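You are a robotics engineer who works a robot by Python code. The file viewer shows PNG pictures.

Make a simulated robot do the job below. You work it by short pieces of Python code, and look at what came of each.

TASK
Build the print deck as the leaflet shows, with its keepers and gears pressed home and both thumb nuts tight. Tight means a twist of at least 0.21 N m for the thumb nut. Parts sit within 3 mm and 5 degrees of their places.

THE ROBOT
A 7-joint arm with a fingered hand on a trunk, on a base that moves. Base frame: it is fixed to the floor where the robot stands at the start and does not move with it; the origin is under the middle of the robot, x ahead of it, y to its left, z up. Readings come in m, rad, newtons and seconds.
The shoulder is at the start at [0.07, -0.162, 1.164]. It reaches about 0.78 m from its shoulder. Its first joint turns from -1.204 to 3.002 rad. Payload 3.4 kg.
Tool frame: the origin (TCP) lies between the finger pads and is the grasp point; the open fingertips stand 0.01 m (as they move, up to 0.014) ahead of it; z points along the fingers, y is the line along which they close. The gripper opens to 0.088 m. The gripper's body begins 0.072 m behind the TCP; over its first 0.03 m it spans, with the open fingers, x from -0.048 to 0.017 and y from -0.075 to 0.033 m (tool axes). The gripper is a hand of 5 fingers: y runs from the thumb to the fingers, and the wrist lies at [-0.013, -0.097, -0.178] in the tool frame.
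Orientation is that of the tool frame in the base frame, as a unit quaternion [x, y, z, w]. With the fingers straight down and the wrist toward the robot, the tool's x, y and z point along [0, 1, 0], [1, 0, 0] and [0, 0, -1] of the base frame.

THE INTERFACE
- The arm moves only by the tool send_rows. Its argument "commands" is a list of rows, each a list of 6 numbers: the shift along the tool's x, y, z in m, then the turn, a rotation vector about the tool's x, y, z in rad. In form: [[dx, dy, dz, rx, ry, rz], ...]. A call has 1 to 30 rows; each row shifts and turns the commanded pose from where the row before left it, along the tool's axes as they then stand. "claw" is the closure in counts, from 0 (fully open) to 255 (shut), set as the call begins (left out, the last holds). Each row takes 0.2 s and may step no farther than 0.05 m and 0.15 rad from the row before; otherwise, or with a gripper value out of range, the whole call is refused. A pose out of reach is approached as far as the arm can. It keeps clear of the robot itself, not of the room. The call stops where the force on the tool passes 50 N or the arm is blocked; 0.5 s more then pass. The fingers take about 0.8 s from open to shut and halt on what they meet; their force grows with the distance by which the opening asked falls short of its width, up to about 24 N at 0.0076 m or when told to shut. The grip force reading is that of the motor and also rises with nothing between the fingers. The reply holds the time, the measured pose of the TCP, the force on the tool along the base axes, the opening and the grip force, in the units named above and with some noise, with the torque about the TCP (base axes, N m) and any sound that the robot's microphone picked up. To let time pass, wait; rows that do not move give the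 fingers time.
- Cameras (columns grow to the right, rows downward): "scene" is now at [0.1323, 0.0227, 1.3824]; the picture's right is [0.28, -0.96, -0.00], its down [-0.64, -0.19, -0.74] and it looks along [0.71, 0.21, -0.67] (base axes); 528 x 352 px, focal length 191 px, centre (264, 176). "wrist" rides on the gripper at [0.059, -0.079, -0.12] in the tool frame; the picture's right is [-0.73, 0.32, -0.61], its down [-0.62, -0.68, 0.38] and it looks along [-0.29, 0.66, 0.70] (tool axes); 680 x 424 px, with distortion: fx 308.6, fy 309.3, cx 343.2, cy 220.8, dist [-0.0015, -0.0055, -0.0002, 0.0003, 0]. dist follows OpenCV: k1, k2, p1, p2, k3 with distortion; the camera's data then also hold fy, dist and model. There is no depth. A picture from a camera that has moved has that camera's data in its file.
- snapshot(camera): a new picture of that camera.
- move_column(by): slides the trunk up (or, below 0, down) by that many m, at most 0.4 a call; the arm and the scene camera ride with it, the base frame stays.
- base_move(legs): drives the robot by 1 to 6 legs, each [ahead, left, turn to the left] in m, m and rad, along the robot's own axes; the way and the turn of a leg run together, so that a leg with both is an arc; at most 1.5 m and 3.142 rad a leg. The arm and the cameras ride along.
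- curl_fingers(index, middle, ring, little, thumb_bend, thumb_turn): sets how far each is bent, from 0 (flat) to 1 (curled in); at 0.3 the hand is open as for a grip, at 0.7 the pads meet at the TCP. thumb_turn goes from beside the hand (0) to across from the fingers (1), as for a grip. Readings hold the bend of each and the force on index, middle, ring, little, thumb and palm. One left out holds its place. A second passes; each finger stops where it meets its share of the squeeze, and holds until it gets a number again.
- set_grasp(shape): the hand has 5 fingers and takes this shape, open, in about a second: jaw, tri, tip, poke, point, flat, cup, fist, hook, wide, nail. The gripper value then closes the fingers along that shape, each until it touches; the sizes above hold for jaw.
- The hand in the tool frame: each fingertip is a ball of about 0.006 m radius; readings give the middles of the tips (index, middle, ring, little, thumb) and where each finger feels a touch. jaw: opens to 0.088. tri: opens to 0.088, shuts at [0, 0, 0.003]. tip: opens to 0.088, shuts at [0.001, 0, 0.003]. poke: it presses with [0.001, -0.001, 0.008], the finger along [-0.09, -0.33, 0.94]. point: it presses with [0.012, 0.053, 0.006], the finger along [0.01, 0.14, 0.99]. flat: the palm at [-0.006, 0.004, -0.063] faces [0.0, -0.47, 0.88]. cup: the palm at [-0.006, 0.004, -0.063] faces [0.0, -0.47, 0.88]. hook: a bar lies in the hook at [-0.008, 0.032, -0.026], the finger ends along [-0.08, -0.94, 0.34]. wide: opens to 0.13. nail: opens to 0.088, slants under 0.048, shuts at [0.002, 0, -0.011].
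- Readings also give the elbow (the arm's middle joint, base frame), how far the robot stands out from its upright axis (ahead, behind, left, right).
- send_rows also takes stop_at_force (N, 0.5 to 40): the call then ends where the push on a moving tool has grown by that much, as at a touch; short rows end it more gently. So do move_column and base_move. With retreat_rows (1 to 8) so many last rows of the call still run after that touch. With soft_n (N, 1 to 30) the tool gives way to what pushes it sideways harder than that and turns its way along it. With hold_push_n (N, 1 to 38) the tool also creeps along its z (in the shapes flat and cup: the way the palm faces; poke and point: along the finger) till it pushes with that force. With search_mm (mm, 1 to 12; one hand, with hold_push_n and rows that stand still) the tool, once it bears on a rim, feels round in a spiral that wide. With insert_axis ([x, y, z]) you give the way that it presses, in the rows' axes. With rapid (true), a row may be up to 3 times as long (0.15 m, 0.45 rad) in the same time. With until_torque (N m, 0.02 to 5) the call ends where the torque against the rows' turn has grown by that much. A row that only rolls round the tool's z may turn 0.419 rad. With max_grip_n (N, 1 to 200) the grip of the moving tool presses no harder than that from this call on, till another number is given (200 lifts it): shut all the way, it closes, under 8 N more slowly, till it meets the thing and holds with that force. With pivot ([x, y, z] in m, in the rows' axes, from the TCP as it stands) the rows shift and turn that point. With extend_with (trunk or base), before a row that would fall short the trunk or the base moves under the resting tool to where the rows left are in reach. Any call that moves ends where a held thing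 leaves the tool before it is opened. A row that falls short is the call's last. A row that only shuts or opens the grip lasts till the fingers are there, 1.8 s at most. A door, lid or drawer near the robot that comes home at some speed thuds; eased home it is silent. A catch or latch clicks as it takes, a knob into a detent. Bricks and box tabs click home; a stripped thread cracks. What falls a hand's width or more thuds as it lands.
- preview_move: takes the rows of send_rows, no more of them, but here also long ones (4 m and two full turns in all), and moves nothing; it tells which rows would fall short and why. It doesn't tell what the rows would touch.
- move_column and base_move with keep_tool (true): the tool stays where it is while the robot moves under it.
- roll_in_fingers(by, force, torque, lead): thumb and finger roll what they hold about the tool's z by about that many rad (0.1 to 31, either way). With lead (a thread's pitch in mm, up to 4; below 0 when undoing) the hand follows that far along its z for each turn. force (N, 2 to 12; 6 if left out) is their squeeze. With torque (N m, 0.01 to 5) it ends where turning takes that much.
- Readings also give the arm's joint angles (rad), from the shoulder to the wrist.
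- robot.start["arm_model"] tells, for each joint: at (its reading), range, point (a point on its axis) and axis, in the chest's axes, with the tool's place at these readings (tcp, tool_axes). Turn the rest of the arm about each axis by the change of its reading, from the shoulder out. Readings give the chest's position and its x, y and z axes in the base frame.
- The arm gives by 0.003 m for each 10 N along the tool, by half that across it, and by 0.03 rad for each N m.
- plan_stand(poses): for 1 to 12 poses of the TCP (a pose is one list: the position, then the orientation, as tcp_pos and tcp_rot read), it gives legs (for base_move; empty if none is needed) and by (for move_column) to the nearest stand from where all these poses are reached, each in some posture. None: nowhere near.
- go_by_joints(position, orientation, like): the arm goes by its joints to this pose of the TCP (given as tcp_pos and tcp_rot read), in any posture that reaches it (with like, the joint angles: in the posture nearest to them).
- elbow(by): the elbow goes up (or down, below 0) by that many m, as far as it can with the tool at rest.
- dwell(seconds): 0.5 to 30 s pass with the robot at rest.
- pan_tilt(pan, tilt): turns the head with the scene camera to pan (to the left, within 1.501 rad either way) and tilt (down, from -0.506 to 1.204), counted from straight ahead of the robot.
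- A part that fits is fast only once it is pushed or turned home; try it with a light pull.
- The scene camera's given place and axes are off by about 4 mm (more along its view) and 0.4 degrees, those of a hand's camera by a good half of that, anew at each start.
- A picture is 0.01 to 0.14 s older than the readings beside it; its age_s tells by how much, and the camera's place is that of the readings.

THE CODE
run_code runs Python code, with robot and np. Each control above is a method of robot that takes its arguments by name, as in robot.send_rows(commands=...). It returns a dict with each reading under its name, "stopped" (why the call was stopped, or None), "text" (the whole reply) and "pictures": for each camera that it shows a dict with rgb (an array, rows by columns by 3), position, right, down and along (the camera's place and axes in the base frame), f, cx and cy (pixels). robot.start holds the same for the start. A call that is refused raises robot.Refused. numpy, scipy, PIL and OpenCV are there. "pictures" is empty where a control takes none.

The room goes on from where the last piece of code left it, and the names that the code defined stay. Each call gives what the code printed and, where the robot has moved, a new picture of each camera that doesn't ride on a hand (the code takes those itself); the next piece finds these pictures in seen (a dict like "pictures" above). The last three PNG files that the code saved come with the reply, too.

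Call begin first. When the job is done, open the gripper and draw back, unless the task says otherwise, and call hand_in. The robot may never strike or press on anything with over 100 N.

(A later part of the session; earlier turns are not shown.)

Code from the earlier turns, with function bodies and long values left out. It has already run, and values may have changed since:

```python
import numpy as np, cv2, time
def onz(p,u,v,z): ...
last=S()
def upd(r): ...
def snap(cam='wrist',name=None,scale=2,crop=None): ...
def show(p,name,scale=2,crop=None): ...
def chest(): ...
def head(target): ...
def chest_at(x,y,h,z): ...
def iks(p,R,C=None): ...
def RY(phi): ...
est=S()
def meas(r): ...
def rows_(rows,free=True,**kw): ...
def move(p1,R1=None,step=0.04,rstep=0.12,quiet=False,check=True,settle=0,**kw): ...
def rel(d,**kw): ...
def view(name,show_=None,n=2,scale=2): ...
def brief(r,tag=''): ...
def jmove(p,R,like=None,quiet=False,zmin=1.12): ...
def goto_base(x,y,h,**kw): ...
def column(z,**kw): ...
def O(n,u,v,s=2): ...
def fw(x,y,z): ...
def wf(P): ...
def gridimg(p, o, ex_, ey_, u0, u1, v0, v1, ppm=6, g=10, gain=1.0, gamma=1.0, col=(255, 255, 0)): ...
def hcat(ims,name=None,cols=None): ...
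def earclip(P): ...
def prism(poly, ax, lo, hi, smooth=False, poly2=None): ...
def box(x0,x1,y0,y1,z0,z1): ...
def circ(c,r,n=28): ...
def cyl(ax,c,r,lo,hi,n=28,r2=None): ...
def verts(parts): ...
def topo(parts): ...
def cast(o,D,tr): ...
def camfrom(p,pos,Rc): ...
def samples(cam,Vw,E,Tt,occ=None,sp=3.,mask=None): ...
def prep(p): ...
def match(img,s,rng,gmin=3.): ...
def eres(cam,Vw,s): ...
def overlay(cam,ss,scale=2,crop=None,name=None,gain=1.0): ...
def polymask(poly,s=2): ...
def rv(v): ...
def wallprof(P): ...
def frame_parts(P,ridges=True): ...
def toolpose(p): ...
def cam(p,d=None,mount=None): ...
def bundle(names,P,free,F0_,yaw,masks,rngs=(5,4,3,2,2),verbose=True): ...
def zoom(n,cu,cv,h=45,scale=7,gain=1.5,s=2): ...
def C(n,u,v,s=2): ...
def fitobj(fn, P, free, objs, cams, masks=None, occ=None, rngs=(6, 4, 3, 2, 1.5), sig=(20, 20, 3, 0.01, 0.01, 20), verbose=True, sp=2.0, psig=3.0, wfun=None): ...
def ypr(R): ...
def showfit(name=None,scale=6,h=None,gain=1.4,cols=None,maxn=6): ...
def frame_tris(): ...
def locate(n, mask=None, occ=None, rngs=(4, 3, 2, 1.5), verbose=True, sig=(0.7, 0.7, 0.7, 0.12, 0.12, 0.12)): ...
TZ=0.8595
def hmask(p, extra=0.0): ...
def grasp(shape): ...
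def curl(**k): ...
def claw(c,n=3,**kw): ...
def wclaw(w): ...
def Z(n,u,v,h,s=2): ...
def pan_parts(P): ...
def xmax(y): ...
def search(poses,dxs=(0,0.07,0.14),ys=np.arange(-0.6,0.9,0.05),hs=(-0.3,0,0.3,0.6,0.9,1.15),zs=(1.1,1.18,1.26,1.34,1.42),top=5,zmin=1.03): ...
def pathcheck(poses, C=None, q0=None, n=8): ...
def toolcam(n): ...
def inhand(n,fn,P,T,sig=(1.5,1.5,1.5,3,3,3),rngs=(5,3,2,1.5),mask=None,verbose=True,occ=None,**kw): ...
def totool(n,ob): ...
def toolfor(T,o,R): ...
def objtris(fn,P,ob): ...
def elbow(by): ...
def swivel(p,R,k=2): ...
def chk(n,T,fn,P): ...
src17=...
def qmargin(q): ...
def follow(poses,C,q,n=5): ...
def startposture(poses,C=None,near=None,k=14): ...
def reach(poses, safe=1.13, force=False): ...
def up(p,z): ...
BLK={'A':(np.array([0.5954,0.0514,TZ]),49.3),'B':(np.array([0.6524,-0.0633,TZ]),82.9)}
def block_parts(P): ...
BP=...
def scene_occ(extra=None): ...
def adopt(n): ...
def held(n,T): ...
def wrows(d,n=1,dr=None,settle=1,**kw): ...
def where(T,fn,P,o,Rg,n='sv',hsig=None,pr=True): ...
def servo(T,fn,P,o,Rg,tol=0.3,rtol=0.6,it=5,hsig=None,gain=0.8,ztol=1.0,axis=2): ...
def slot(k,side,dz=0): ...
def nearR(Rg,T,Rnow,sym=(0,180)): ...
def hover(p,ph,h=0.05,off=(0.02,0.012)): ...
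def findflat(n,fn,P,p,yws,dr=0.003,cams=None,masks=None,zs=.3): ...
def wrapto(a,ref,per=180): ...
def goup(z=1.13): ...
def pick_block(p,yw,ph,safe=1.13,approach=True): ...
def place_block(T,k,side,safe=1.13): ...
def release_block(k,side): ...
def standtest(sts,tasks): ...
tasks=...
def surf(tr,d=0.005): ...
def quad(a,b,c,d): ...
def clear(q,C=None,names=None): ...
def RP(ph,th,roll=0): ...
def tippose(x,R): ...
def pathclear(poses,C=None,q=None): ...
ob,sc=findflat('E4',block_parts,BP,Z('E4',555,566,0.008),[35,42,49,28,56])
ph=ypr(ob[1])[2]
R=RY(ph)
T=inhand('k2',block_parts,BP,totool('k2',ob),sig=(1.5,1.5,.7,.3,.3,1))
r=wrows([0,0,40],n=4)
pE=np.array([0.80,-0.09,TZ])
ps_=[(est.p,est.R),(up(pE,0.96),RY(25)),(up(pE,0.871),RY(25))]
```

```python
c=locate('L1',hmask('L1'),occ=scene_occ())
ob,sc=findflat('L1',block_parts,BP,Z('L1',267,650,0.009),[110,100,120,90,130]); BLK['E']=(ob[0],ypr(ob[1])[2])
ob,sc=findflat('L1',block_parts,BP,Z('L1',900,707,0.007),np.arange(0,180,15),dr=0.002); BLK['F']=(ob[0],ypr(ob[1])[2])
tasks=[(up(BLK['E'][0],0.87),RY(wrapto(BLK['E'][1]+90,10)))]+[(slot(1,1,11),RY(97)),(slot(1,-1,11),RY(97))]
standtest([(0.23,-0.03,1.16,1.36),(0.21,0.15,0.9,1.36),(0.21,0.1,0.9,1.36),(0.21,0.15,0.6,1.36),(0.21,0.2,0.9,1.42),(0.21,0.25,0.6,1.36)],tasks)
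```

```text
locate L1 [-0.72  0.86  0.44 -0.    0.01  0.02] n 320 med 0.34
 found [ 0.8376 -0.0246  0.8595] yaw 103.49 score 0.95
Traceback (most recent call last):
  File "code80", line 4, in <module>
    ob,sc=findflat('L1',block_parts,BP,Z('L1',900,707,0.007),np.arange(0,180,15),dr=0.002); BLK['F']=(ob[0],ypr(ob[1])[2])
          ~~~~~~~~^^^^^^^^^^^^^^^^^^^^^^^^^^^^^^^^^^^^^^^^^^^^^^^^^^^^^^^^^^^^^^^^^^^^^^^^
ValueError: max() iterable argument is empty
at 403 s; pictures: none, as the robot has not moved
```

```python
m0=np.zeros((424,680),bool)
ob,sc=findflat('L1',block_parts,BP,Z('L1',900,707,0.007),np.arange(0,180,15),dr=0.002,masks=[m0]); BLK['F']=(ob[0],ypr(ob[1])[2])
tasks=[(up(BLK['E'][0],0.87),RY(wrapto(BLK['E'][1]+90,10)))]+[(slot(1,1,11),RY(97)),(slot(1,-1,11),RY(97))]
standtest([(0.23,-0.03,1.16,1.36),(0.21,0.15,0.9,1.36),(0.21,0.1,0.9,1.36),(0.21,0.15,0.6,1.36),(0.21,0.2,0.9,1.42),(0.21,0.25,0.6,1.36)],tasks)
```

```text
found [ 1.1595 -0.2282  0.8595] yaw 47.03 score 0.83
(0.23, -0.03, 1.16, 1.36) [0.3, 0.66, 0.52]
(0.21, 0.15, 0.9, 1.36) [0.22, 0.5, 0.5]
(0.21, 0.1, 0.9, 1.36) [0.21, 0.58, 0.59]
(0.21, 0.15, 0.6, 1.36) [0.56, 0.59, 0.53]
(0.21, 0.2, 0.9, 1.42) [0.18, 0.57, 0.54]
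(0.21, 0.25, 0.6, 1.36) [0.5, 0.63, 0.53]
at 403 s; pictures: none, as the robot has not moved
```

```python
goup(1.15); move([0.80,-0.06,1.15],quiet=True)
goto_base(0.21,0.15,0.6)
TA=pick_block(*BLK['E'],13.5); showfit('a.png',scale=4,h=45)
```

```text
base [0.2131, 0.146, 0.596] [0.6755, -0.177, 1.149] None
reach: straight -1 joint 0.61 [-0.06  1.95 -0.57  1.76  1.3  -0.35  0.85]
 found [ 0.8381 -0.0257  0.8595] yaw 103.83 score 0.85
 touch z 0.8709 True
 fit score 0.74 [(194, 0.23)] {}
 inhand [-6.51 -0.96 11.15] d [ 0.2   1.06 -0.36  0.1  -0.02  0.01] sd [0.23 0.32 0.5  0.28 0.28 0.41]
 grip 0.0182 [5.0, 1.2, 1.4, 0.0, 5.8, 0.0]
 held 0.0182 [4.2, 3.6, 1.5, 0.1, 9.1, 0.0]
 fit score 0.74 [(144, 0.27)] {}
 inhand [-7.2  -1.43 11.52] d [1.3  0.57 0.12 0.49 0.3  3.82] sd [0.24 0.36 0.44 0.81 0.77 0.47]
 fit score 0.72 [(152, 0.25)] {}
 inhand [-7.15 -1.43 11.57] d [ 0.05 -0.    0.05  0.3   0.5   0.18] sd [0.24 0.34 0.44 0.75 0.76 0.45]
 tilt [-179.03    0.5     9.97]
at 426 s; pictures: scene, a.png
```

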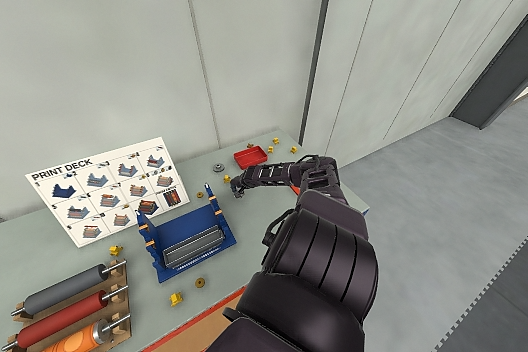

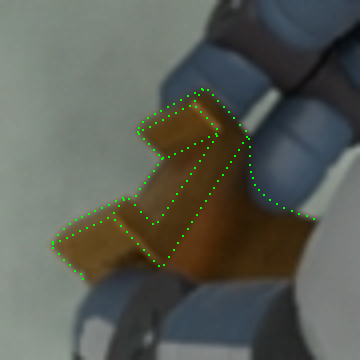

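```python
TA,Rg,ok=place_block(TA,1,1)
```

```text
reach: straight 0.03 joint 0.51 [ 1.38  0.9  -1.49  1.76  1.68 -0.9  -0.42]
   inhand score 0.78 d [-0.28 -0.    0.1   0.15 -0.38 -0.93]
  off mm [ 0.21 -0.29  0.22] deg [-0.15 -0.22  0.92] | loc d [-0.52 -0.49 -1.47 -0.02 -0.01 -0.06] F [-0.1, 0.1, -1.5]
  off mm [1.31 0.67 1.5 ] deg [-0.07 -0.17 -0.1 ] | loc d [ 0.21  0.25  0.27  0.02 -0.03 -0.09] F [0.3, 0.3, -1.5]
  off mm [ 1.31  0.66 43.51] deg [-0.06 -0.17 -0.1 ] | loc d [ 0.21  0.24  0.28  0.02 -0.03 -0.08] F [0.3, 0.3, -1.5]
  off mm [0.53 0.03 0.69] deg [-0.04 -0.16 -0.14] | loc d [ 0.16 -0.3  -0.05  0.03  0.04 -0.06] F [0.3, 0.0, -1.0]
  off mm [-0.58 -0.06 -0.38] deg [-0.07 -0.17 -0.12] | loc d [-0.14 -0.41 -0.12  0.03  0.03 -0.05] F [-0.2, 0.8, 0.3]
  off mm [ 0.17 -0.06 -0.21] deg [-0.14 -0.1  -0.14] | loc d [-0.7   0.17  0.29  0.05  0.07 -0.08] F [0.1, 0.0, -1.4]
  off mm [-0.08  0.73 -1.18] deg [-0.09 -0.18 -0.17] | loc d [-1.25  0.6   0.61  0.04  0.04 -0.04] F [0.3, 0.3, 0.1]
 fit score 0.85 [(120, 0.16)] {}
 seated [-0.02 -0.08 -0.4 ] [-0.09 -0.86 -0.47]
at 442 s; pictures: scene, a.png
```

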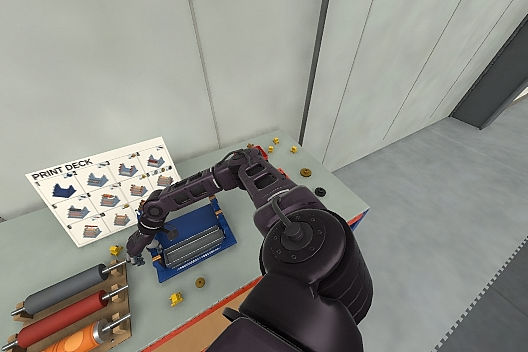

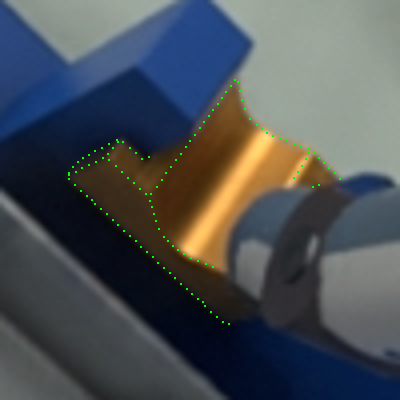

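```python
goup(1.18)
head([1.1,-0.7,0.4]); s=snap('scene'); show(s,'a.png',3); sR=s
print('tray',Z('L1',921,795,0.03),Z('L1',868,680,0.03),Z('p1',692,467,0.0),Z('o1',825,287,0.03),Z('o1',797,307,0.0))
```

```text
tray [ 1.1102 -0.2601  0.8895] [ 1.1141 -0.1872  0.8895] [ 1.008  -0.1043  0.8595] [ 1.0174 -0.0993  0.8895] [ 1.0101 -0.1033  0.8595]
at 446 s; pictures: scene, a.png
```

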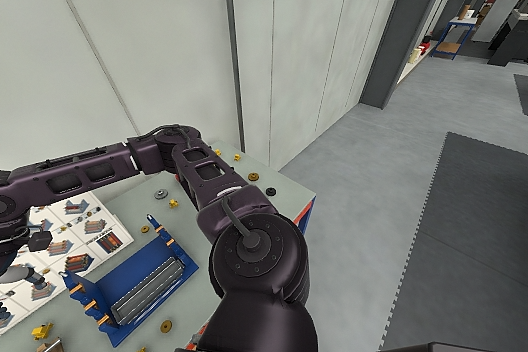

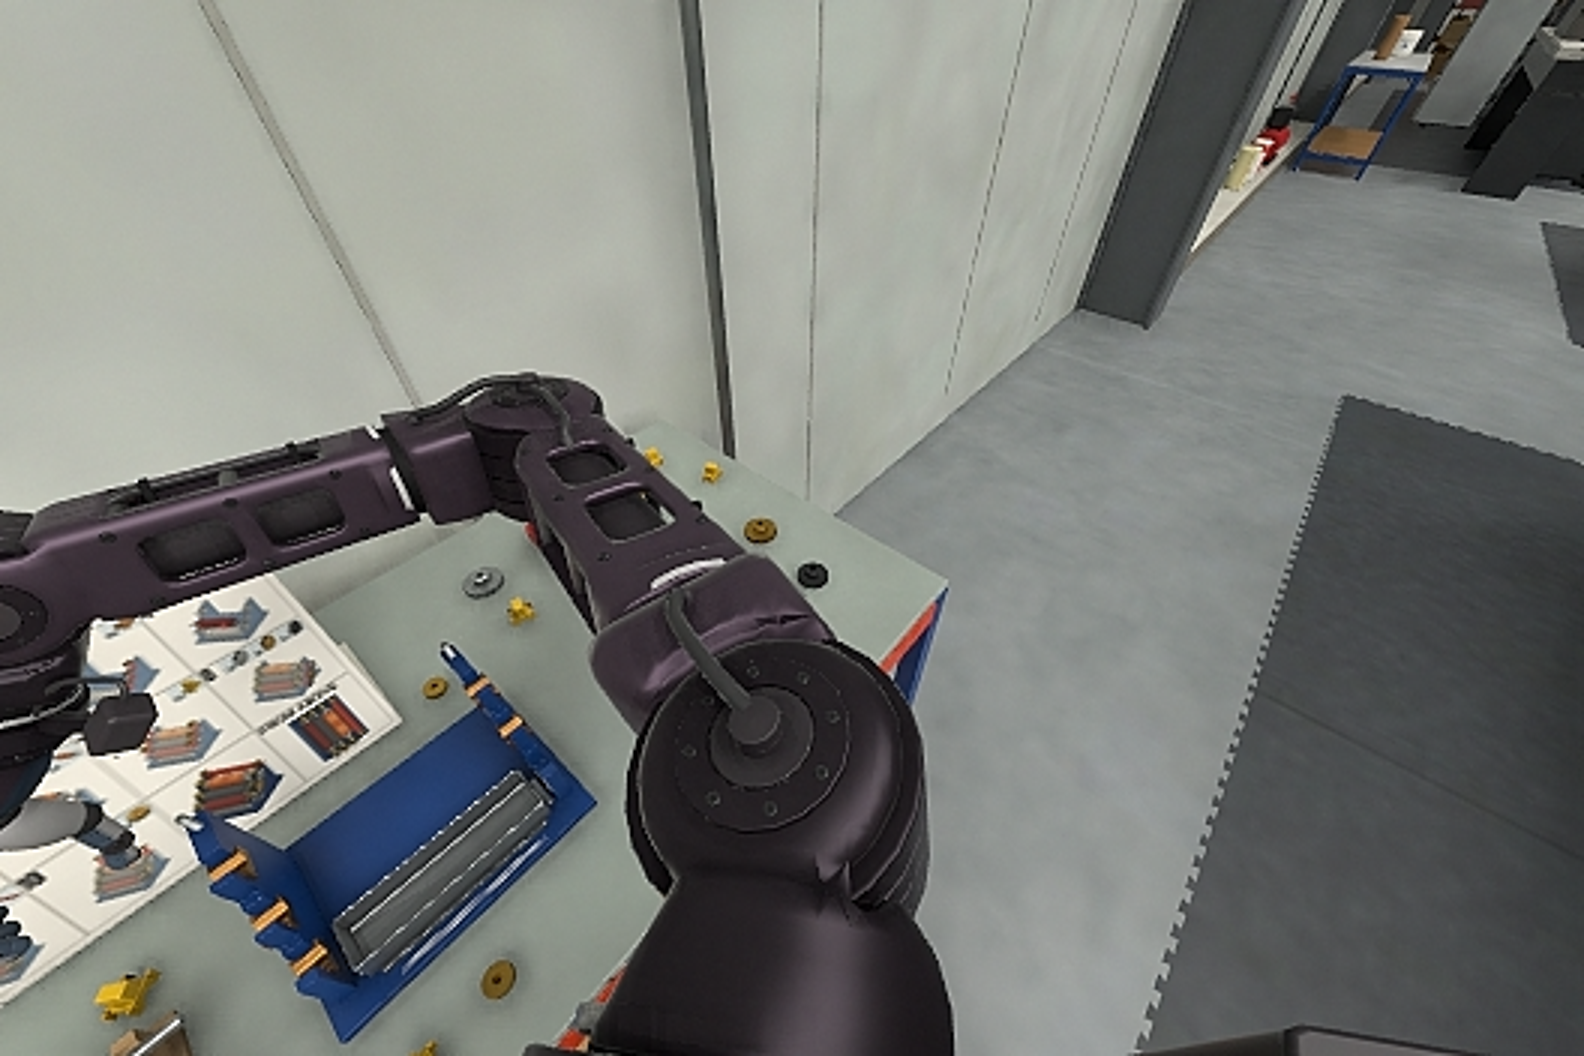

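```python
def s3(u,v,z): return onz(sR,(u+.5)/3-.5,(v+.5)/3-.5,z)
print('wall',s3(840,513,0),s3(950,415,0),s3(1078,310,0),'mat',s3(1343,397,0),s3(1140,1050,0))
print('corners',s3(948,583,TZ),s3(657,420,TZ),'keepers',s3(711,473,TZ+.012),s3(652,457,TZ+.012),'gears',s3(760,531,TZ+.006),s3(812,576,TZ+.006))
hcat([zoom('L1',550,508,26,9),zoom('f1',180,383,28,8.4),zoom('f6',286,178,26,9),zoom('p6',150,45,32,7.3),zoom('p1',617,326,22,10.6),zoom('p1',877,777,24,9.7)],'a.png',3)
```

```text
wall [ 1.3017 -1.2828  0.    ] [ 1.3416 -2.2015  0.    ] [ 1.3611 -3.8122 -0.    ] mat [-0.0743 -3.6965  0.    ] [-0.1592 -0.4293  0.    ]
corners [ 0.5236 -0.5087  0.8595] [ 1.2512 -0.4891  0.8595] keepers [ 1.0114 -0.4336  0.8715] [ 1.138  -0.3888  0.8715] gears [ 0.832  -0.3861  0.8655] [ 0.6954 -0.3678  0.8655]
at 446 s; pictures: a.png
```

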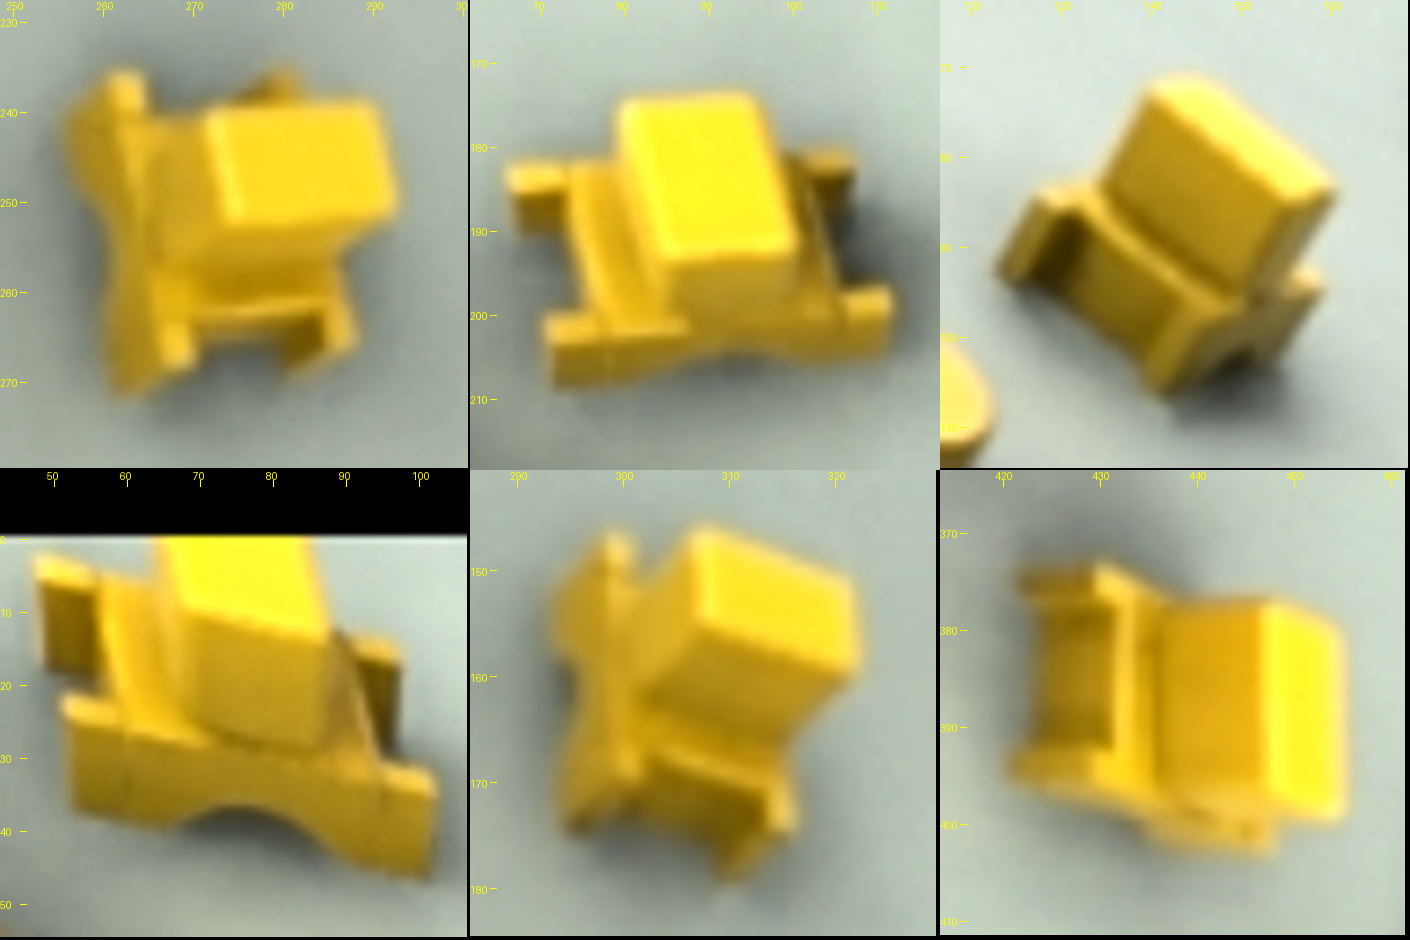

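```python
def search2(tasks,sts,top=6,wall=0.03):
    res=[]
    for st in sts:
        C_=chest_at(*st); mm=9; qs=[]
        for p,R in tasks:
            q,el,m=iks(p,R,C_); ok=(el[:,0]<1.27-0.07-wall)&(el[:,2]>1.05)&(q[:,2]<1.0)&(q[:,0]>-0.9)
            if not ok.any(): mm=-1; break
            i=np.argmax(np.where(ok,m,-1)); mm=min(mm,m[i]); qs.append(q[i].round(2))
        if mm>0: res.append((round(float(mm),2),st,qs[0]))
    res.sort(key=lambda a:-a[0]); return res[:top]
pF=BLK['F'][0]
sts=[(x,-0.785,h,z) for x in (0.55,0.65,0.75,0.85,0.95) for h in (0.3,0.7,1.1,1.5,1.9,2.3,2.7) for z in (1.2,1.3,1.42)]
for a in search2([(up(pF,0.87),RY(-43)),(up(pF,1.0),RY(-43))],sts): print(a)
print()
for a in search2([(up(pF,0.87),RY(-43)),(up(pF,1.0),RY(-43)),((0.8,-0.2,0.87),RY(90))],sts): print(a)
```

```text
(0.41, (0.85, -0.785, 2.7, 1.2), array([-0.66,  1.8 , -1.24,  1.11, -0.34,  0.92, -0.98]))
(0.38, (0.85, -0.785, 2.7, 1.3), array([ 0.35,  1.41, -2.16,  0.73, -0.44,  0.99, -0.9 ]))
(0.35, (0.95, -0.785, 2.7, 1.3), array([ 0.86,  1.52, -2.2 ,  1.06, -1.  ,  1.07, -0.42]))
(0.33, (0.95, -0.785, 2.7, 1.2), array([-0.65,  1.94, -0.99,  1.36, -0.59,  0.93, -0.62]))
(0.18, (0.85, -0.785, 2.3, 1.3), array([ 1.14,  1.23, -2.26,  0.85,  1.91, -1.24,  2.62]))
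(0.16, (0.75, -0.785, 2.7, 1.2), array([-0.1 ,  1.45, -2.32,  0.51,  0.26,  1.16, -1.39]))

(0.41, (0.85, -0.785, 2.7, 1.2), array([-0.66,  1.8 , -1.24,  1.11, -0.34,  0.92, -0.98]))
(0.38, (0.85, -0.785, 2.7, 1.3), array([ 0.35,  1.41, -2.16,  0.73, -0.44,  0.99, -0.9 ]))
(0.35, (0.95, -0.785, 2.7, 1.3), array([ 0.86,  1.52, -2.2 ,  1.06, -1.  ,  1.07, -0.42]))
(0.26, (0.95, -0.785, 2.7, 1.2), array([-0.65,  1.94, -0.99,  1.36, -0.59,  0.93, -0.62]))
(0.18, (0.85, -0.785, 2.3, 1.3), array([ 1.14,  1.23, -2.26,  0.85,  1.91, -1.24,  2.62]))
(0.16, (0.75, -0.785, 2.7, 1.2), array([-0.1 ,  1.45, -2.32,  0.51,  0.26,  1.16, -1.39]))
at 446 s; pictures: none, as the robot has not moved
```

```python
move([0.66,0.28,1.2],RY(90),quiet=True); print(last.r['stands out'],last.r['elbow'])
goto_base(0.17,-0.86,0.6); print(last.r['stands out'])
goto_base(0.17,-0.86,1.95)
goto_base(0.72,-0.84,1.95)
head([0.95,-0.35,0.86]); print(last.r['elbow'],last.r['stands out'],last.r['joint angles'])
```

```text
[0.508, 0.261, 0.261, 0.496] [0.641, -0.0741, 1.3483]
base [0.1684, -0.852, 0.603] [0.6211, -0.719, 1.1999] None
[0.507, 0.261, 0.261, 0.498]
base [0.1716, -0.8572, 1.934] [0.1494, -0.3905, 1.1988] None
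base [0.7232, -0.8515, 1.916] [0.7094, -0.3781, 1.1996] None
[1.0467, -0.488, 1.3493] [0.508, 0.261, 0.261, 0.496] [1.477, 1.114, -1.379, 2.08, 1.587, -1.037, -0.012]
at 461 s; pictures: scene
```

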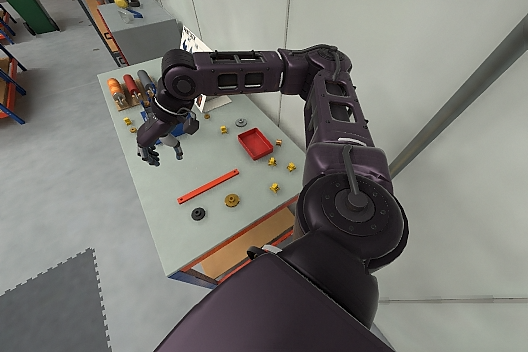

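```python
src17=src17.replace("mm=min(mm,qmargin(q),(CR@fk(q)[2][3]+c)[2]*5-5.1)","el=CR@fk(q)[2][3]+c; mm=min(mm,qmargin(q),el[2]*5-5.1,(1.19-el[0])*5+0.1)").replace("(q[:,0]>-0.9);","(q[:,0]>-0.9)&(el[:,0]<1.15);")
open('h17.py','w').write(src17); exec(src17)
goto_base(0.72,-0.792,2.0); column(1.33,keep_tool=True)
Pv=(np.array([1.07,-0.42,0.99]),RY(65))
reach([(up(Pv[0],1.13),Pv[1]),Pv]); print(last.r['elbow']); move(*Pv,settle=1); view('K1','a.png'); print(last.r['elbow'])
move([1.13,-0.33,0.99],RY(55),settle=1); view('K2','b.png'); print(last.r['elbow'])
```

```text
base [0.7195, -0.7902, 2.005] [0.6648, -0.3222, 1.1983] None
column [0.7245, -0.7884, 1.3277] [0.6653, -0.3226, 1.2007] None
reach: straight -1 joint -1 None
Traceback (most recent call last):
  File "code88", line 6, in <module>
    reach([(up(Pv[0],1.13),Pv[1]),Pv]); print(last.r['elbow']); move(*Pv,settle=1); view('K1','a.png'); print(last.r['elbow'])
    ~~~~~^^^^^^^^^^^^^^^^^^^^^^^^^^^^^
RuntimeError: no posture
at 464 s; pictures: scene
```

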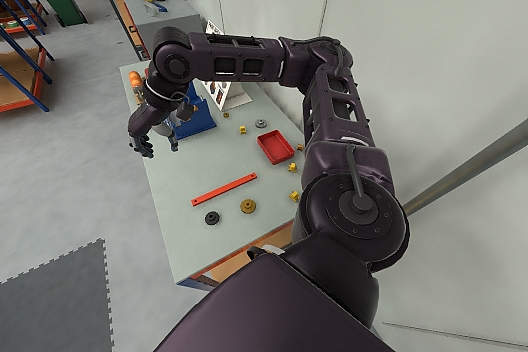

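```python
sts=[(x,y,h,z) for x in (0.5,0.6,0.7,0.8) for y in (-0.79,-0.87) for h in (0.3,0.7,1.1,1.5,1.9) for z in (1.25,1.34,1.42)]
tasks=[Pv,(up(pF,0.87),RY(47)),(up(pF,0.87),RY(90)),((1.13,-0.33,1.0),RY(55)),((1.0,-0.43,0.89),RY(60)),((1.07,-0.42,1.13),RY(65))]
for a in search2(tasks,sts,top=8): print(a)
```

```text
(0.19, (0.7, -0.79, 1.5, 1.25), array([-0.59,  2.28, -0.24,  2.28,  0.29, -0.66,  2.3 ]))
(0.14, (0.7, -0.79, 1.9, 1.25), array([-0.12,  2.27, -1.17,  2.35, -0.27, -0.63,  2.81]))
(0.09, (0.7, -0.79, 1.9, 1.34), array([-0.21,  1.93, -1.1 ,  2.19, -0.24, -0.78,  2.66]))
(0.07, (0.8, -0.87, 1.9, 1.25), array([-0.55,  2.39, -0.5 ,  2.35,  0.24, -0.74,  2.74]))
at 464 s; pictures: none, as the robot has not moved
```

```python
XY=[(0.24,-0.5),(0.27,-0.65),(0.33,-0.73),(0.42,-0.78),(0.5,-0.795),(0.6,-0.79),(0.7,-0.79),(0.8,-0.785),(0.9,-0.785),(0.6,-0.9),(0.75,-0.92),(0.9,-0.92)]
sts=[(x,y,h,z) for x,y in XY for h in (0.3,0.7,1.1,1.5,1.9,2.3) for z in (1.15,1.25,1.34,1.42)]
for nm,tk in [('F47',[(up(pF,0.87),RY(47)),(up(pF,0.97),RY(47))]),('F47+90',[(up(pF,0.87),RY(47)),(up(pF,0.87),RY(90)),(up(pF,1.0),RY(90))]),('Kview',[Pv,(up(Pv[0],1.1),Pv[1])]),('K all',[((1.0,-0.43,0.89),RY(60)),((1.13,-0.385,0.89),RY(60)),((1.065,-0.313,0.89),RY(60))])]:
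    print(nm)
    for a in search2(tk,sts,top=4): print('  ',a)
```

```text
F47
   (0.72, (0.7, -0.79, 1.9, 1.25), array([ 0.84,  1.42, -1.49,  1.24,  0.85, -0.65,  1.47]))
   (0.62, (0.6, -0.79, 1.9, 1.15), array([ 1.14,  1.53, -1.56,  0.97,  1.36, -0.67,  0.75]))
   (0.62, (0.8, -0.785, 2.3, 1.34), array([-0.49,  1.45, -0.68,  1.3 ,  0.42, -0.53,  2.38]))
   (0.61, (0.9, -0.92, 2.3, 1.25), array([ 1.17,  1.39, -1.92,  1.13,  0.99, -0.77,  1.74]))
F47+90
   (0.69, (0.7, -0.79, 1.9, 1.15), array([-0.44,  1.79, -0.23,  1.44,  1.09, -0.67,  1.46]))
   (0.65, (0.7, -0.79, 1.9, 1.25), array([ 0.84,  1.42, -1.49,  1.24,  0.85, -0.65,  1.47]))
   (0.62, (0.8, -0.785, 2.3, 1.34), array([-0.49,  1.45, -0.68,  1.3 ,  0.42, -0.53,  2.38]))
   (0.56, (0.9, -0.92, 2.3, 1.25), array([ 1.17,  1.39, -1.92,  1.13,  0.99, -0.77,  1.74]))
Kview
   (0.82, (0.5, -0.795, 1.5, 1.34), array([ 0.72,  1.51, -1.3 ,  1.42,  1.2 , -0.39,  0.59]))
   (0.77, (0.6, -0.9, 1.9, 1.42), array([ 0.21,  1.52, -1.21,  1.34,  0.24, -0.26,  1.94]))
   (0.76, (0.5, -0.795, 1.5, 1.42), array([ 0.81,  1.33, -1.61,  1.19,  1.13, -0.17,  0.71]))
   (0.72, (0.6, -0.9, 1.5, 1.42), array([ 0.96,  1.09, -1.6 ,  1.24,  0.74, -0.48,  1.13]))
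K all
   (0.69, (0.6, -0.9, 1.9, 1.25), array([-0.4 ,  1.82, -0.64,  1.83,  0.25, -0.57,  2.26]))
   (0.62, (0.6, -0.79, 1.5, 1.34), array([ 0.84,  1.28, -1.75,  1.82,  0.11, -0.79,  1.89]))
   (0.6, (0.5, -0.795, 1.5, 1.15), array([-0.21,  1.96, -0.5 ,  1.91,  0.77, -0.45,  1.5 ]))
   (0.6, (0.5, -0.795, 1.5, 1.25), array([ 0.24,  1.53, -0.87,  1.75,  0.61, -0.59,  1.29]))
at 464 s; pictures: none, as the robot has not moved
```

```python
goto_base(0.55,-0.80,1.55)
reach([(up(Pv[0],1.13),Pv[1]),Pv]); move(*Pv,settle=1); view('K1','a.png'); print(last.r['elbow'])
move([1.11,-0.36,0.97],RY(45),settle=1); view('K2','b.png'); print(last.r['elbow'])
```

```text
base [0.5552, -0.7964, 1.545] [0.7113, -0.3526, 1.2007] None
 t=472.0 p=[1.0709, -0.419, 0.9914] F=[1.2, -0.7, -0.4] T=[0.0, 0.0, 0.02] w=0.0389 ff=[0.0, 0.0, 0.0, 0.0, 0.0, 0.1] stop=None
   err mm [0.9 1.  1.4] deg [ 0.05  0.22 -0.07] q [1.103, 1.625, -1.691, 1.721, 0.826, -0.508, 1.049]
[1.0295, -0.729, 1.3178]
 t=473.2 p=[1.1078, -0.3605, 0.9702] F=[0.3, -0.1, -0.2] T=[0.02, 0.01, 0.03] w=0.0389 ff=[0.1, 0.1, 0.1, 0.0, 0.1, 0.0] stop=None
   err mm [-2.2 -0.5  0.2] deg [-0.17  0.19  0.33] q [1.107, 1.377, -1.648, 1.401, 0.831, -0.682, 1.29]
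[1.017, -0.6607, 1.2798]
at 473 s; pictures: scene, a.png, b.png
```

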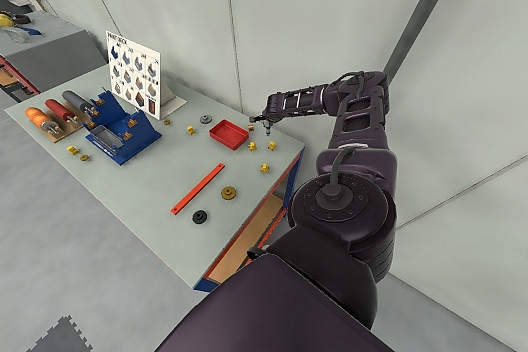

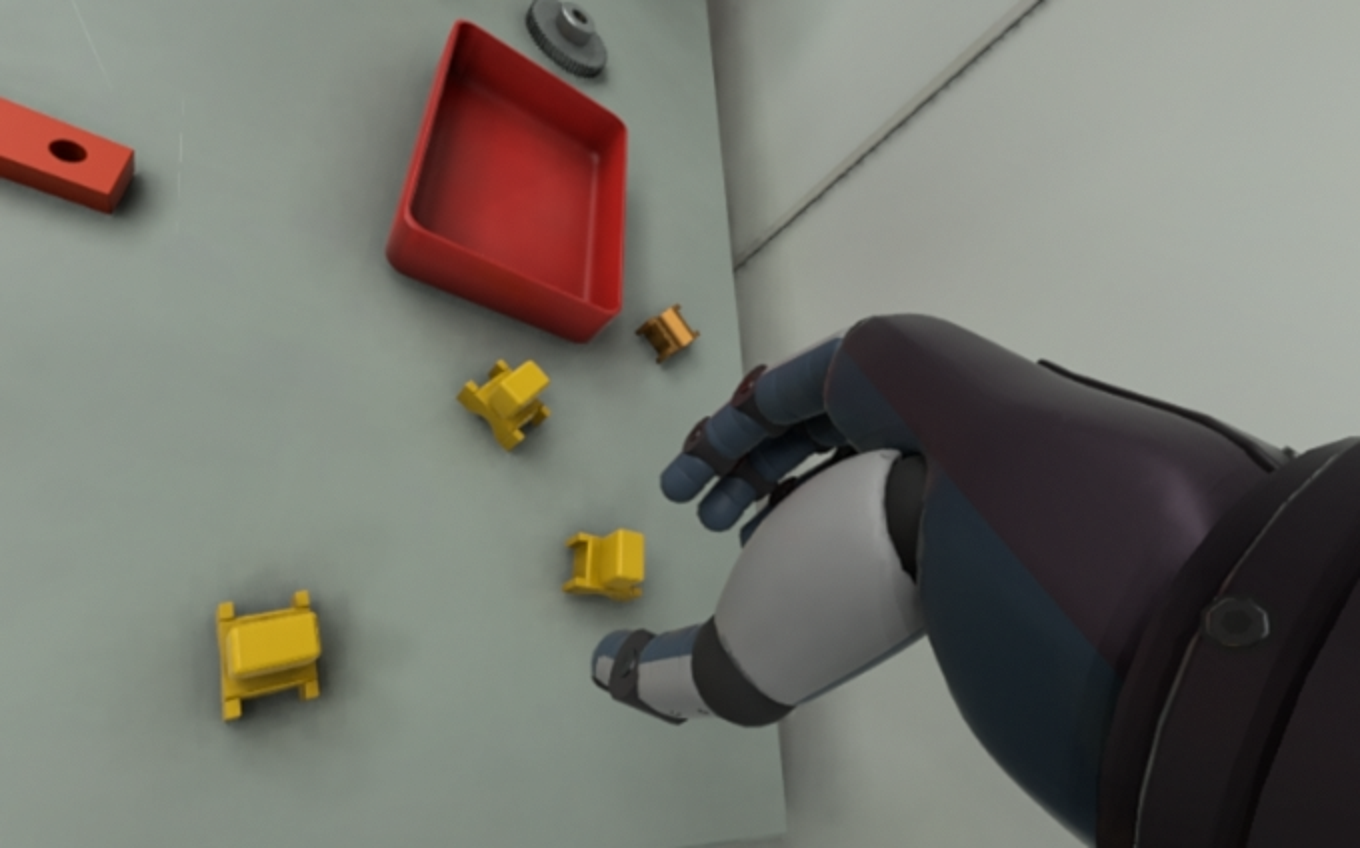

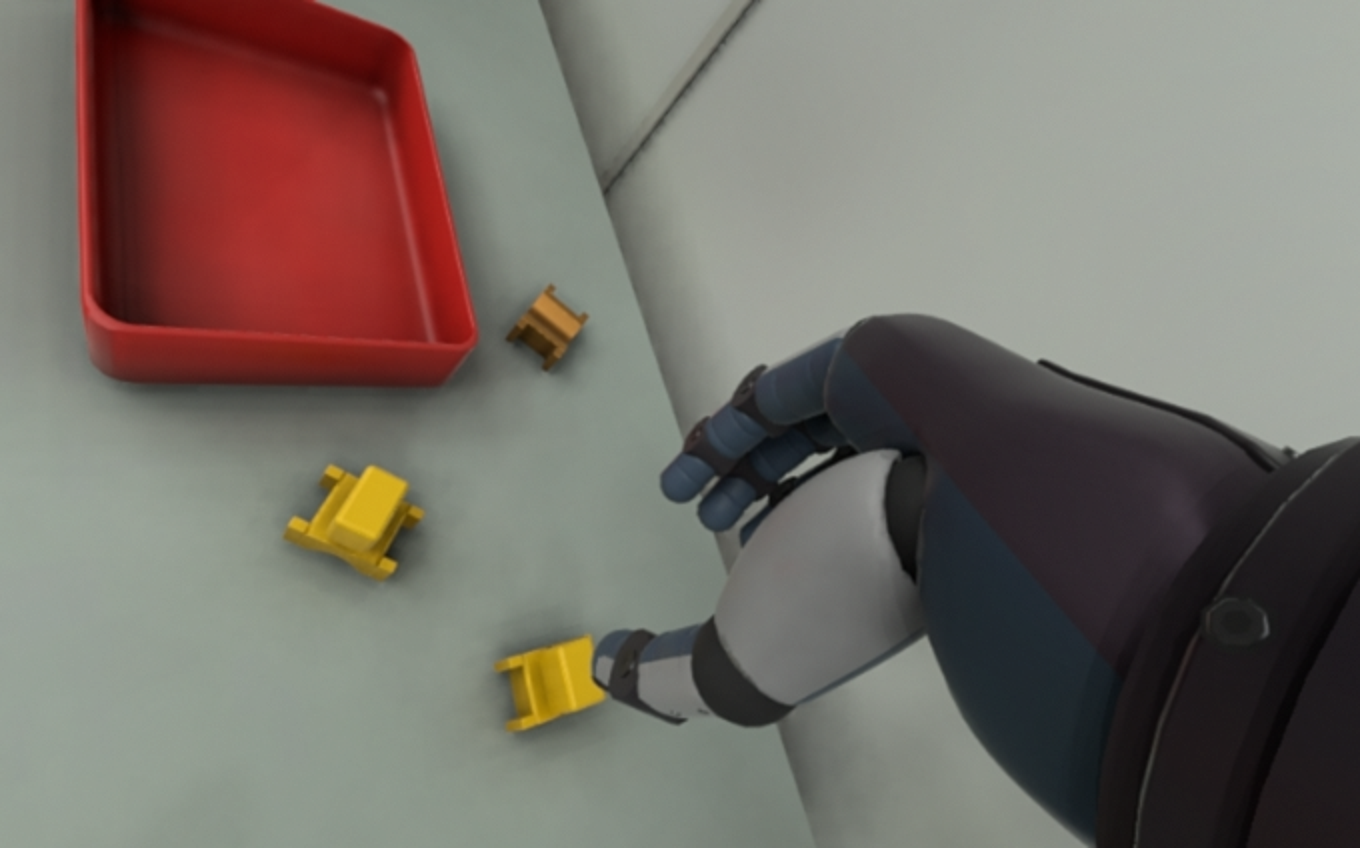

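```python
src22=r'''
def keeper_parts(P):
    a,b,h=P['a'],P['b'],P['h']; g=P['gz']
    half=[(2.0,g-0.4),(3.9,g-1.7),(P['g1'],0),(a,0),(a,h),(P['sx'],P['sz']),(P['tx'],P['sz']),(P['tx'],P['H'])]
    pr=[(0,g)]+half+[(-x,z) for x,z in half[::-1]]
    fl=lambda sy:[(sy*(P['fb']+P['fc']),0),(sy*b,0),(sy*b,h),(sy*P['fb'],h),(sy*P['fb'],1.7*P['fc'])]
    return [prism(pr,'y',-b,b)]+[prism(fl(sy),'x',sx*(a-0.01),sx*P['fa']) for sx in (1,-1) for sy in (1,-1)]
'''
open('h22.py','w').write(src22); exec(src22)
KP=dict(a=12,b=12,h=12,g1=8,gz=5,fa=17,fb=8.55,fc=1.0,sx=8,sz=14,tx=7,H=31)
KPS={}
for nm,n,a in (('k1','K1',(265,655)),('k2','K2',(350,527)),('k3','K1',(603,567))):
    ob,sc=findflat(n,keeper_parts,KP,Z(n,*a,0.014),np.arange(0,180,20),dr=0.003); KPS[nm]=ob
ns=['K1','K2','K1','K1']; obs=[KPS['k1'],KPS['k2'],KPS['k3'],KPS['k2']]
for nm,n,a in (('k4','L1',(545,510)),('k5','f1',(178,385)),('k6','f6',(285,185))):
    ob,sc=findflat(n,keeper_parts,KP,Z(n,*a,0.014),np.arange(0,180,20),dr=0.003,masks=[m0]); KPS[nm]=ob; ns.append(n); obs.append(ob)
KQ,ob=fitobj(keeper_parts,KP,list(KP),obs,[cam(n) for n in ns],None,sig=(2,2,.4,.1,.1,5),pair=True,rngs=(4,4,3,2,2,1.5))
for a in ob: print(a[0],ypr(a[1]))
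showfit('a.png',scale=8,gain=1.2)
```

```text
found [ 1.0009 -0.43    0.8596] yaw 108.68 score 0.65
 found [ 1.0666 -0.3127  0.8595] yaw 144.31 score 0.72
 found [ 1.1229 -0.3809  0.8594] yaw 0.36 score 0.66
 found [ 0.969  -0.01    0.8595] yaw 75.63 score 0.76
 found [0.8291 0.4779 0.8595] yaw 143.22 score 0.78
 found [0.5683 0.3152 0.8595] yaw 98.82 score 0.72
 fit score 0.78 [(172, 0.16), (197, 0.2), (155, 0.36), (148, 0.23), (134, 0.22), (139, 0.21), (111, 0.29)] {'a': 12.16, 'b': 12.04, 'h': 12.95, 'g1': 9.45, 'gz': 5.98, 'fa': 16.99, 'fb': 8.45, 'fc': 0.91, 'sx': 8.2, 'sz': 12.82, 'tx': 6.56, 'H': 31.28}
[ 1.0008 -0.43    0.8596] [ -0.01   0.02 108.74]
[ 1.0664 -0.3129  0.8596] [  0.01   0.02 144.45]
[ 1.1228 -0.381   0.8593] [ 0.   -0.02  0.37]
[ 1.0662 -0.3127  0.8595] [  0.01   0.01 144.54]
[ 0.9686 -0.0101  0.8595] [ 0.01 -0.01 75.67]
[0.8288 0.4777 0.8595] [  0.01   0.01 142.96]
[0.5684 0.3148 0.8595] [-0.  -0.  99.6]
at 473 s; pictures: a.png
```

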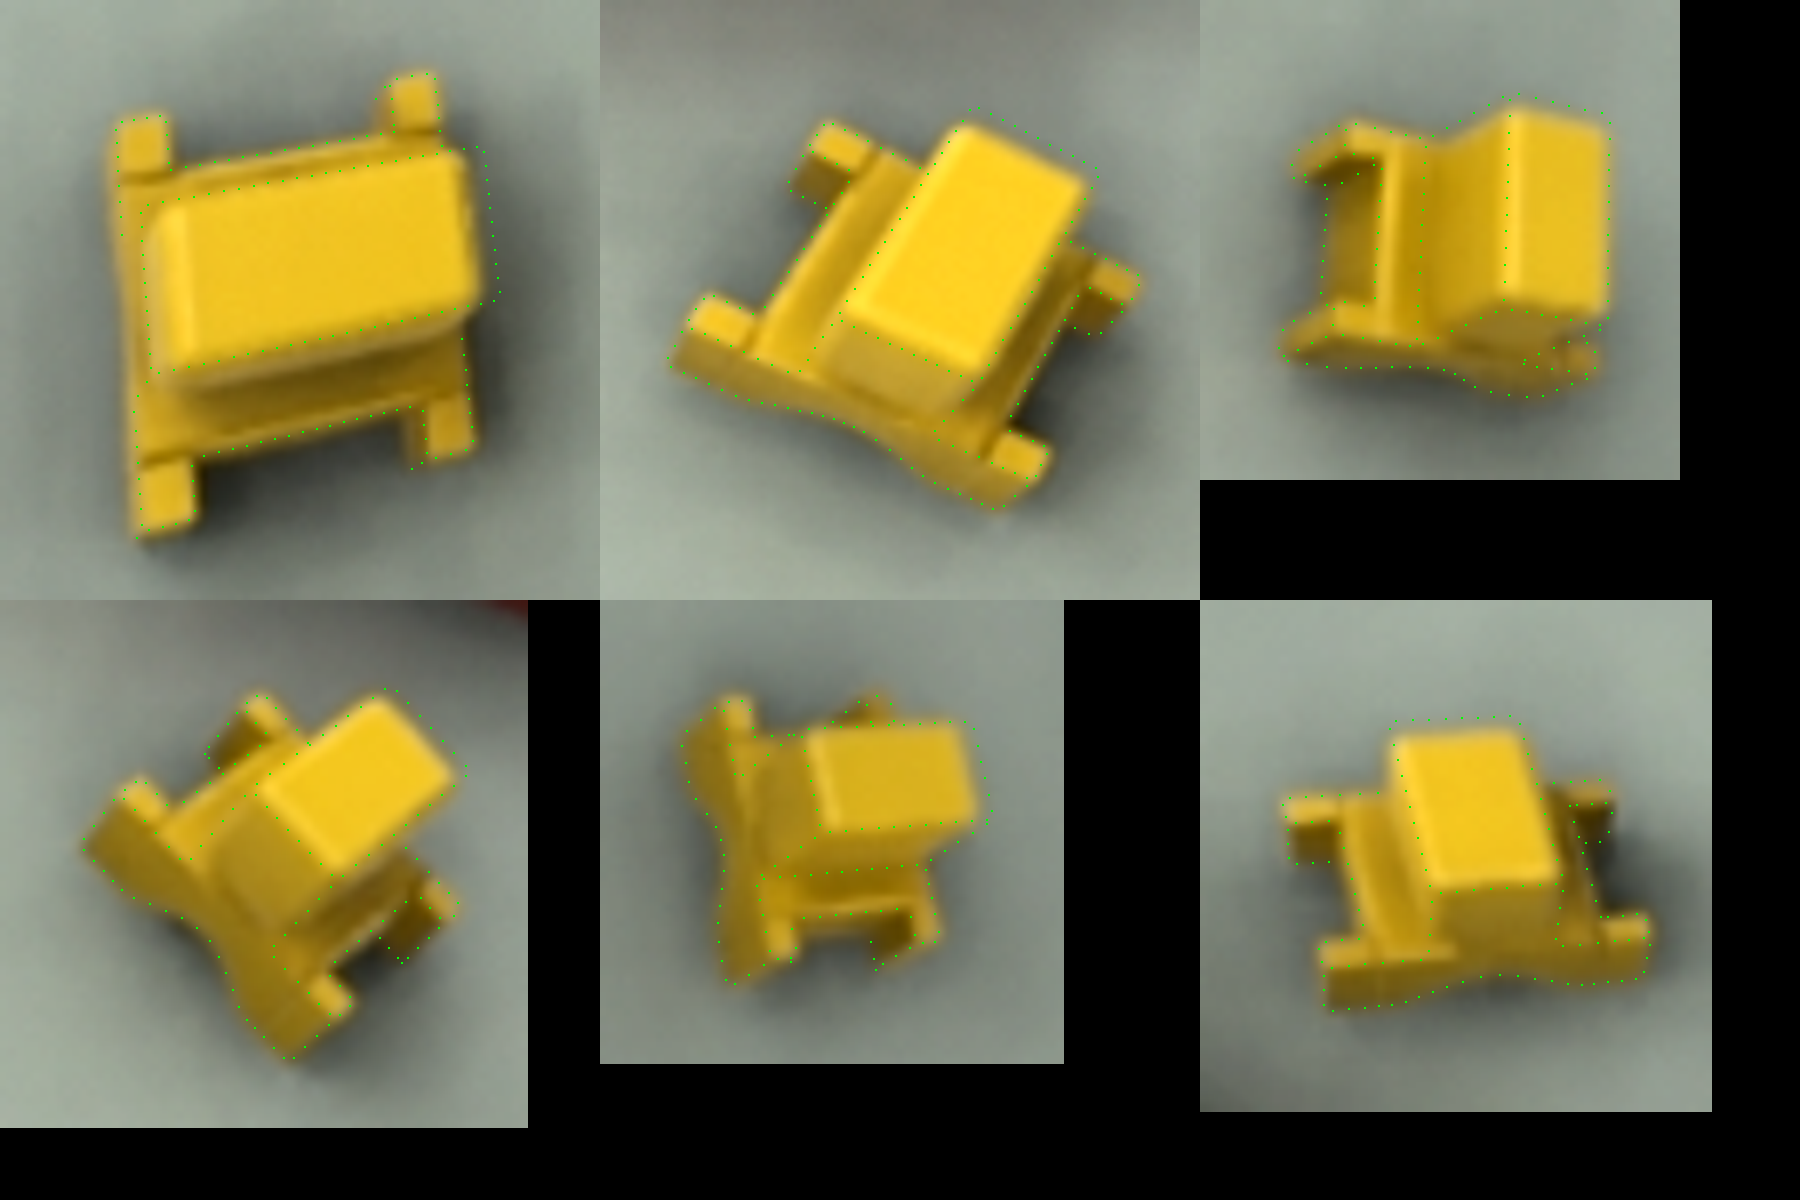

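```python
src22=r'''
def keeper_parts(P):
    a,b,h=P['a'],P['b'],P['h']; g=P['gz']
    half=[(2.0,g-0.4),(3.9,g-1.7),(P['g1'],0),(a,0),(a,h)]
    pr=[(0,g)]+half+[(-x,z) for x,z in half[::-1]]
    fl=lambda sy:[(sy*(P['fb']+P['fc']),0),(sy*b,0),(sy*b,h),(sy*P['fb'],h),(sy*P['fb'],1.7*P['fc'])]
    return [prism(pr,'y',-b,b),box(-P['tx'],P['tx'],-P['ty'],P['ty'],h-0.01,P['H'])]+[prism(fl(sy),'x',sx*(a-0.01),sx*P['fa']) for sx in (1,-1) for sy in (1,-1)]
'''
open('h22.py','w').write(src22); exec(src22)
KP={k:v for k,v in KQ.items() if k not in('sx','sz')}; KP['ty']=10.6
KP,ob=fitobj(keeper_parts,KP,list(KP),ob,[cam(n) for n in ns],None,sig=(2,2,.3,.1,.1,5),pair=True,rngs=(3,3,2,2,1.5))
for nm,a in zip(['k1','k2','k3','k2','k4','k5','k6'],ob): KPS[nm]=a
ob,sc=findflat('K2',block_parts,BP,BLK['F'][0],[47]); BLK['F']=(ob[0],ypr(ob[1])[2])
print('tray rim',[Z('K2',*a,0.033) for a in ((88,318),(478,340),(408,38))], Z('K1',460,20,0.033))
```

```text
fit score 0.86 [(178, 0.23), (220, 0.19), (166, 0.15), (163, 0.2), (144, 0.19), (153, 0.19), (108, 0.54)] {'a': 12.19, 'b': 12.17, 'h': 12.92, 'g1': 9.99, 'gz': 6.33, 'fa': 16.97, 'fb': 8.42, 'fc': 0.95, 'tx': 6.66, 'H': 30.27, 'ty': 10.63}
 found [ 1.1609 -0.227   0.8595] yaw 46.96 score 0.99
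tray rim [array([ 1.0025, -0.2556,  0.8925]), array([ 1.1111, -0.2533,  0.8925]), array([ 1.1091, -0.099 ,  0.8925])] [ 1.0025 -0.103   0.8925]
at 473 s; pictures: none, as the robot has not moved
```

```python
src23=r'''
def approach(H,final,safe=1.13,zc=None):
    # straight at a modest height if the joints allow, else by joints higher up
    if zc is not None:
        ps_=[(est.p,est.R),(up(est.p,max(zc,est.p[2])),est.R),(up(H[0],zc),H[1]),H]+final
        if follow(ps_,chest(),last.r['joint angles'])[0]>0.2:
            try:
                goup(zc); move(up(H[0],zc),H[1],quiet=True); return
            except RuntimeError as e:
                if 'reachable' not in str(e): raise
    goup(safe); reach([(up(H[0],safe),H[1]),H]+final,safe=safe)
def pick_keeper(ob0,ph,zc=None,off=90,grip=9,lift=30):
    p,yw=ob0[0],ypr(ob0[1])[2]; H=hover(p,ph,h=0.065,off=(0.02,0.012))
    approach(H,[(up(p,0.885),H[1])],zc=zc)
    if last.r['shape']!='tri': grasp('tri')
    claw(wclaw(0.042),2); move(*H,settle=1,quiet=True); view('k1')
    ob,sc=findflat('k1',keeper_parts,KP,p,[yw,yw+8,yw-8]); assert sc>0.7,'poor fit'
    R=RY(wrapto(ypr(ob[1])[2]+off,ph)); g=ob[0]
    move(up(g,TZ+0.045),R,step=0.02,quiet=True); move(up(g,TZ+0.0255),R,step=0.005,quiet=True,stop_at_force=3)
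    for i in range(2):
        view('k2'); T=inhand('k2',keeper_parts,KP,totool('k2',ob),sig=(1.5,1.5,.7,.3,.3,1),mask=hmask('k2',fingers=False),verbose=False)
        d=T[0]*1000-[0,0,25.5]; print(' pre',d.round(2),round(fitobj.score,2))
        if fitobj.score<0.6 or np.abs(d[:2]).max()<0.6: break
        wrows(est.R@d*0.8)
    r=claw(255,4,max_grip_n=grip); print(' grip',r['gripper_width'],r['finger forces'])
    r=wrows([0,0,lift],n=3); print(' held',r['gripper_width'],r['finger forces'],(np.array(r['fingertips'])[[0,1,4]]*1000).round(1).tolist()); view('k3')
    T=(np.array([0,0,T[0][2]]),T[1])
    for i in range(2): T=inhand('k3',keeper_parts,KP,T,sig=(1,1,.5,2,2,3),mask=hmask('k3',fingers=False),verbose=i==1)
    print(' tilt',ypr(T[1])); return T
'''
open('h23.py','w').write(src23); exec(src23)
TK=pick_keeper(KPS['k1'],18.7,zc=0.97,lift=8); i1=showfit(scale=5,h=50)
r=upd(robot.dwell(seconds=12)); print(r['gripper_width'],r['finger forces']); view('k3'); TK2=inhand('k3',keeper_parts,KP,TK,sig=(1,1,.5,2,2,3),mask=hmask('k3',fingers=False))
hcat([i1,showfit(scale=5,h=50)],'a.png')
```

```text
reach: straight -1 joint -1.0 [-0.16  2.07 -0.27  2.24  1.06 -1.2   2.15]
Traceback (most recent call last):
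  File "code94", line 33, in <module>
    TK=pick_keeper(KPS['k1'],18.7,zc=0.97,lift=8); i1=showfit(scale=5,h=50)
RuntimeError: no posture
at 475 s; pictures: scene
```

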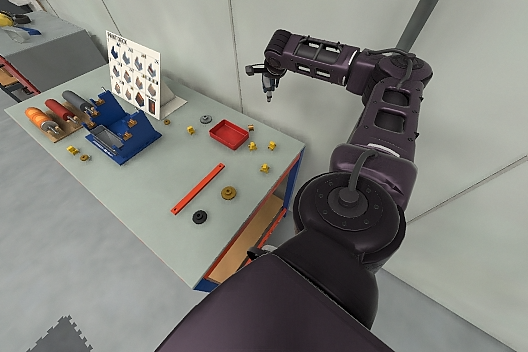

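```python
TK=pick_keeper(KPS['k3'],90.4,zc=0.99,lift=8); i1=showfit(scale=5,h=50)
r=upd(robot.dwell(seconds=12)); print(r['gripper_width'],r['finger forces']); view('k3'); TK2=inhand('k3',keeper_parts,KP,TK,sig=(1,1,.5,2,2,3),mask=hmask('k3',fingers=False))
hcat([i1,showfit(scale=5,h=50)],'a.png')
```

```text
reach: straight 0.06 joint 0.39 [ 0.25  1.64 -0.42  1.24  2.01 -0.85 -0.54]
 found [ 1.123  -0.381   0.8595] yaw 0.28 score 0.92
 pre [0.14 1.08 1.27] 0.81
 pre [0.34 0.2  0.02] 0.8
 grip 0.0165 [4.0, 3.6, 0.0, 0.0, 8.0, 0.0]
 held 0.0165 [3.9, 3.5, 0.0, 0.0, 7.9, 0.1] [[7.9, 14.2, 3.3], [-7.8, 12.2, 3.1], [0.4, -16.4, 2.7]]
 fit score 0.85 [(224, 0.27)] {}
 inhand [ 0.66 -0.87 25.37] d [ 0.07 -0.09 -0.1   0.06  0.11 -0.01] sd [0.17 0.27 0.38 0.44 0.42 0.4 ]
 tilt [178.66  -0.67 177.6 ]
0.0153 [4.4, 2.4, 0.1, 0.0, 4.8, 0.0]
 fit score 0.79 [(233, 0.26)] {}
 inhand [ 1.78  0.28 25.19] d [ 1.12  1.15 -0.17 -0.93 -0.22 -3.4 ] sd [0.17 0.27 0.38 0.44 0.4  0.41]
at 500 s; pictures: scene, a.png
```

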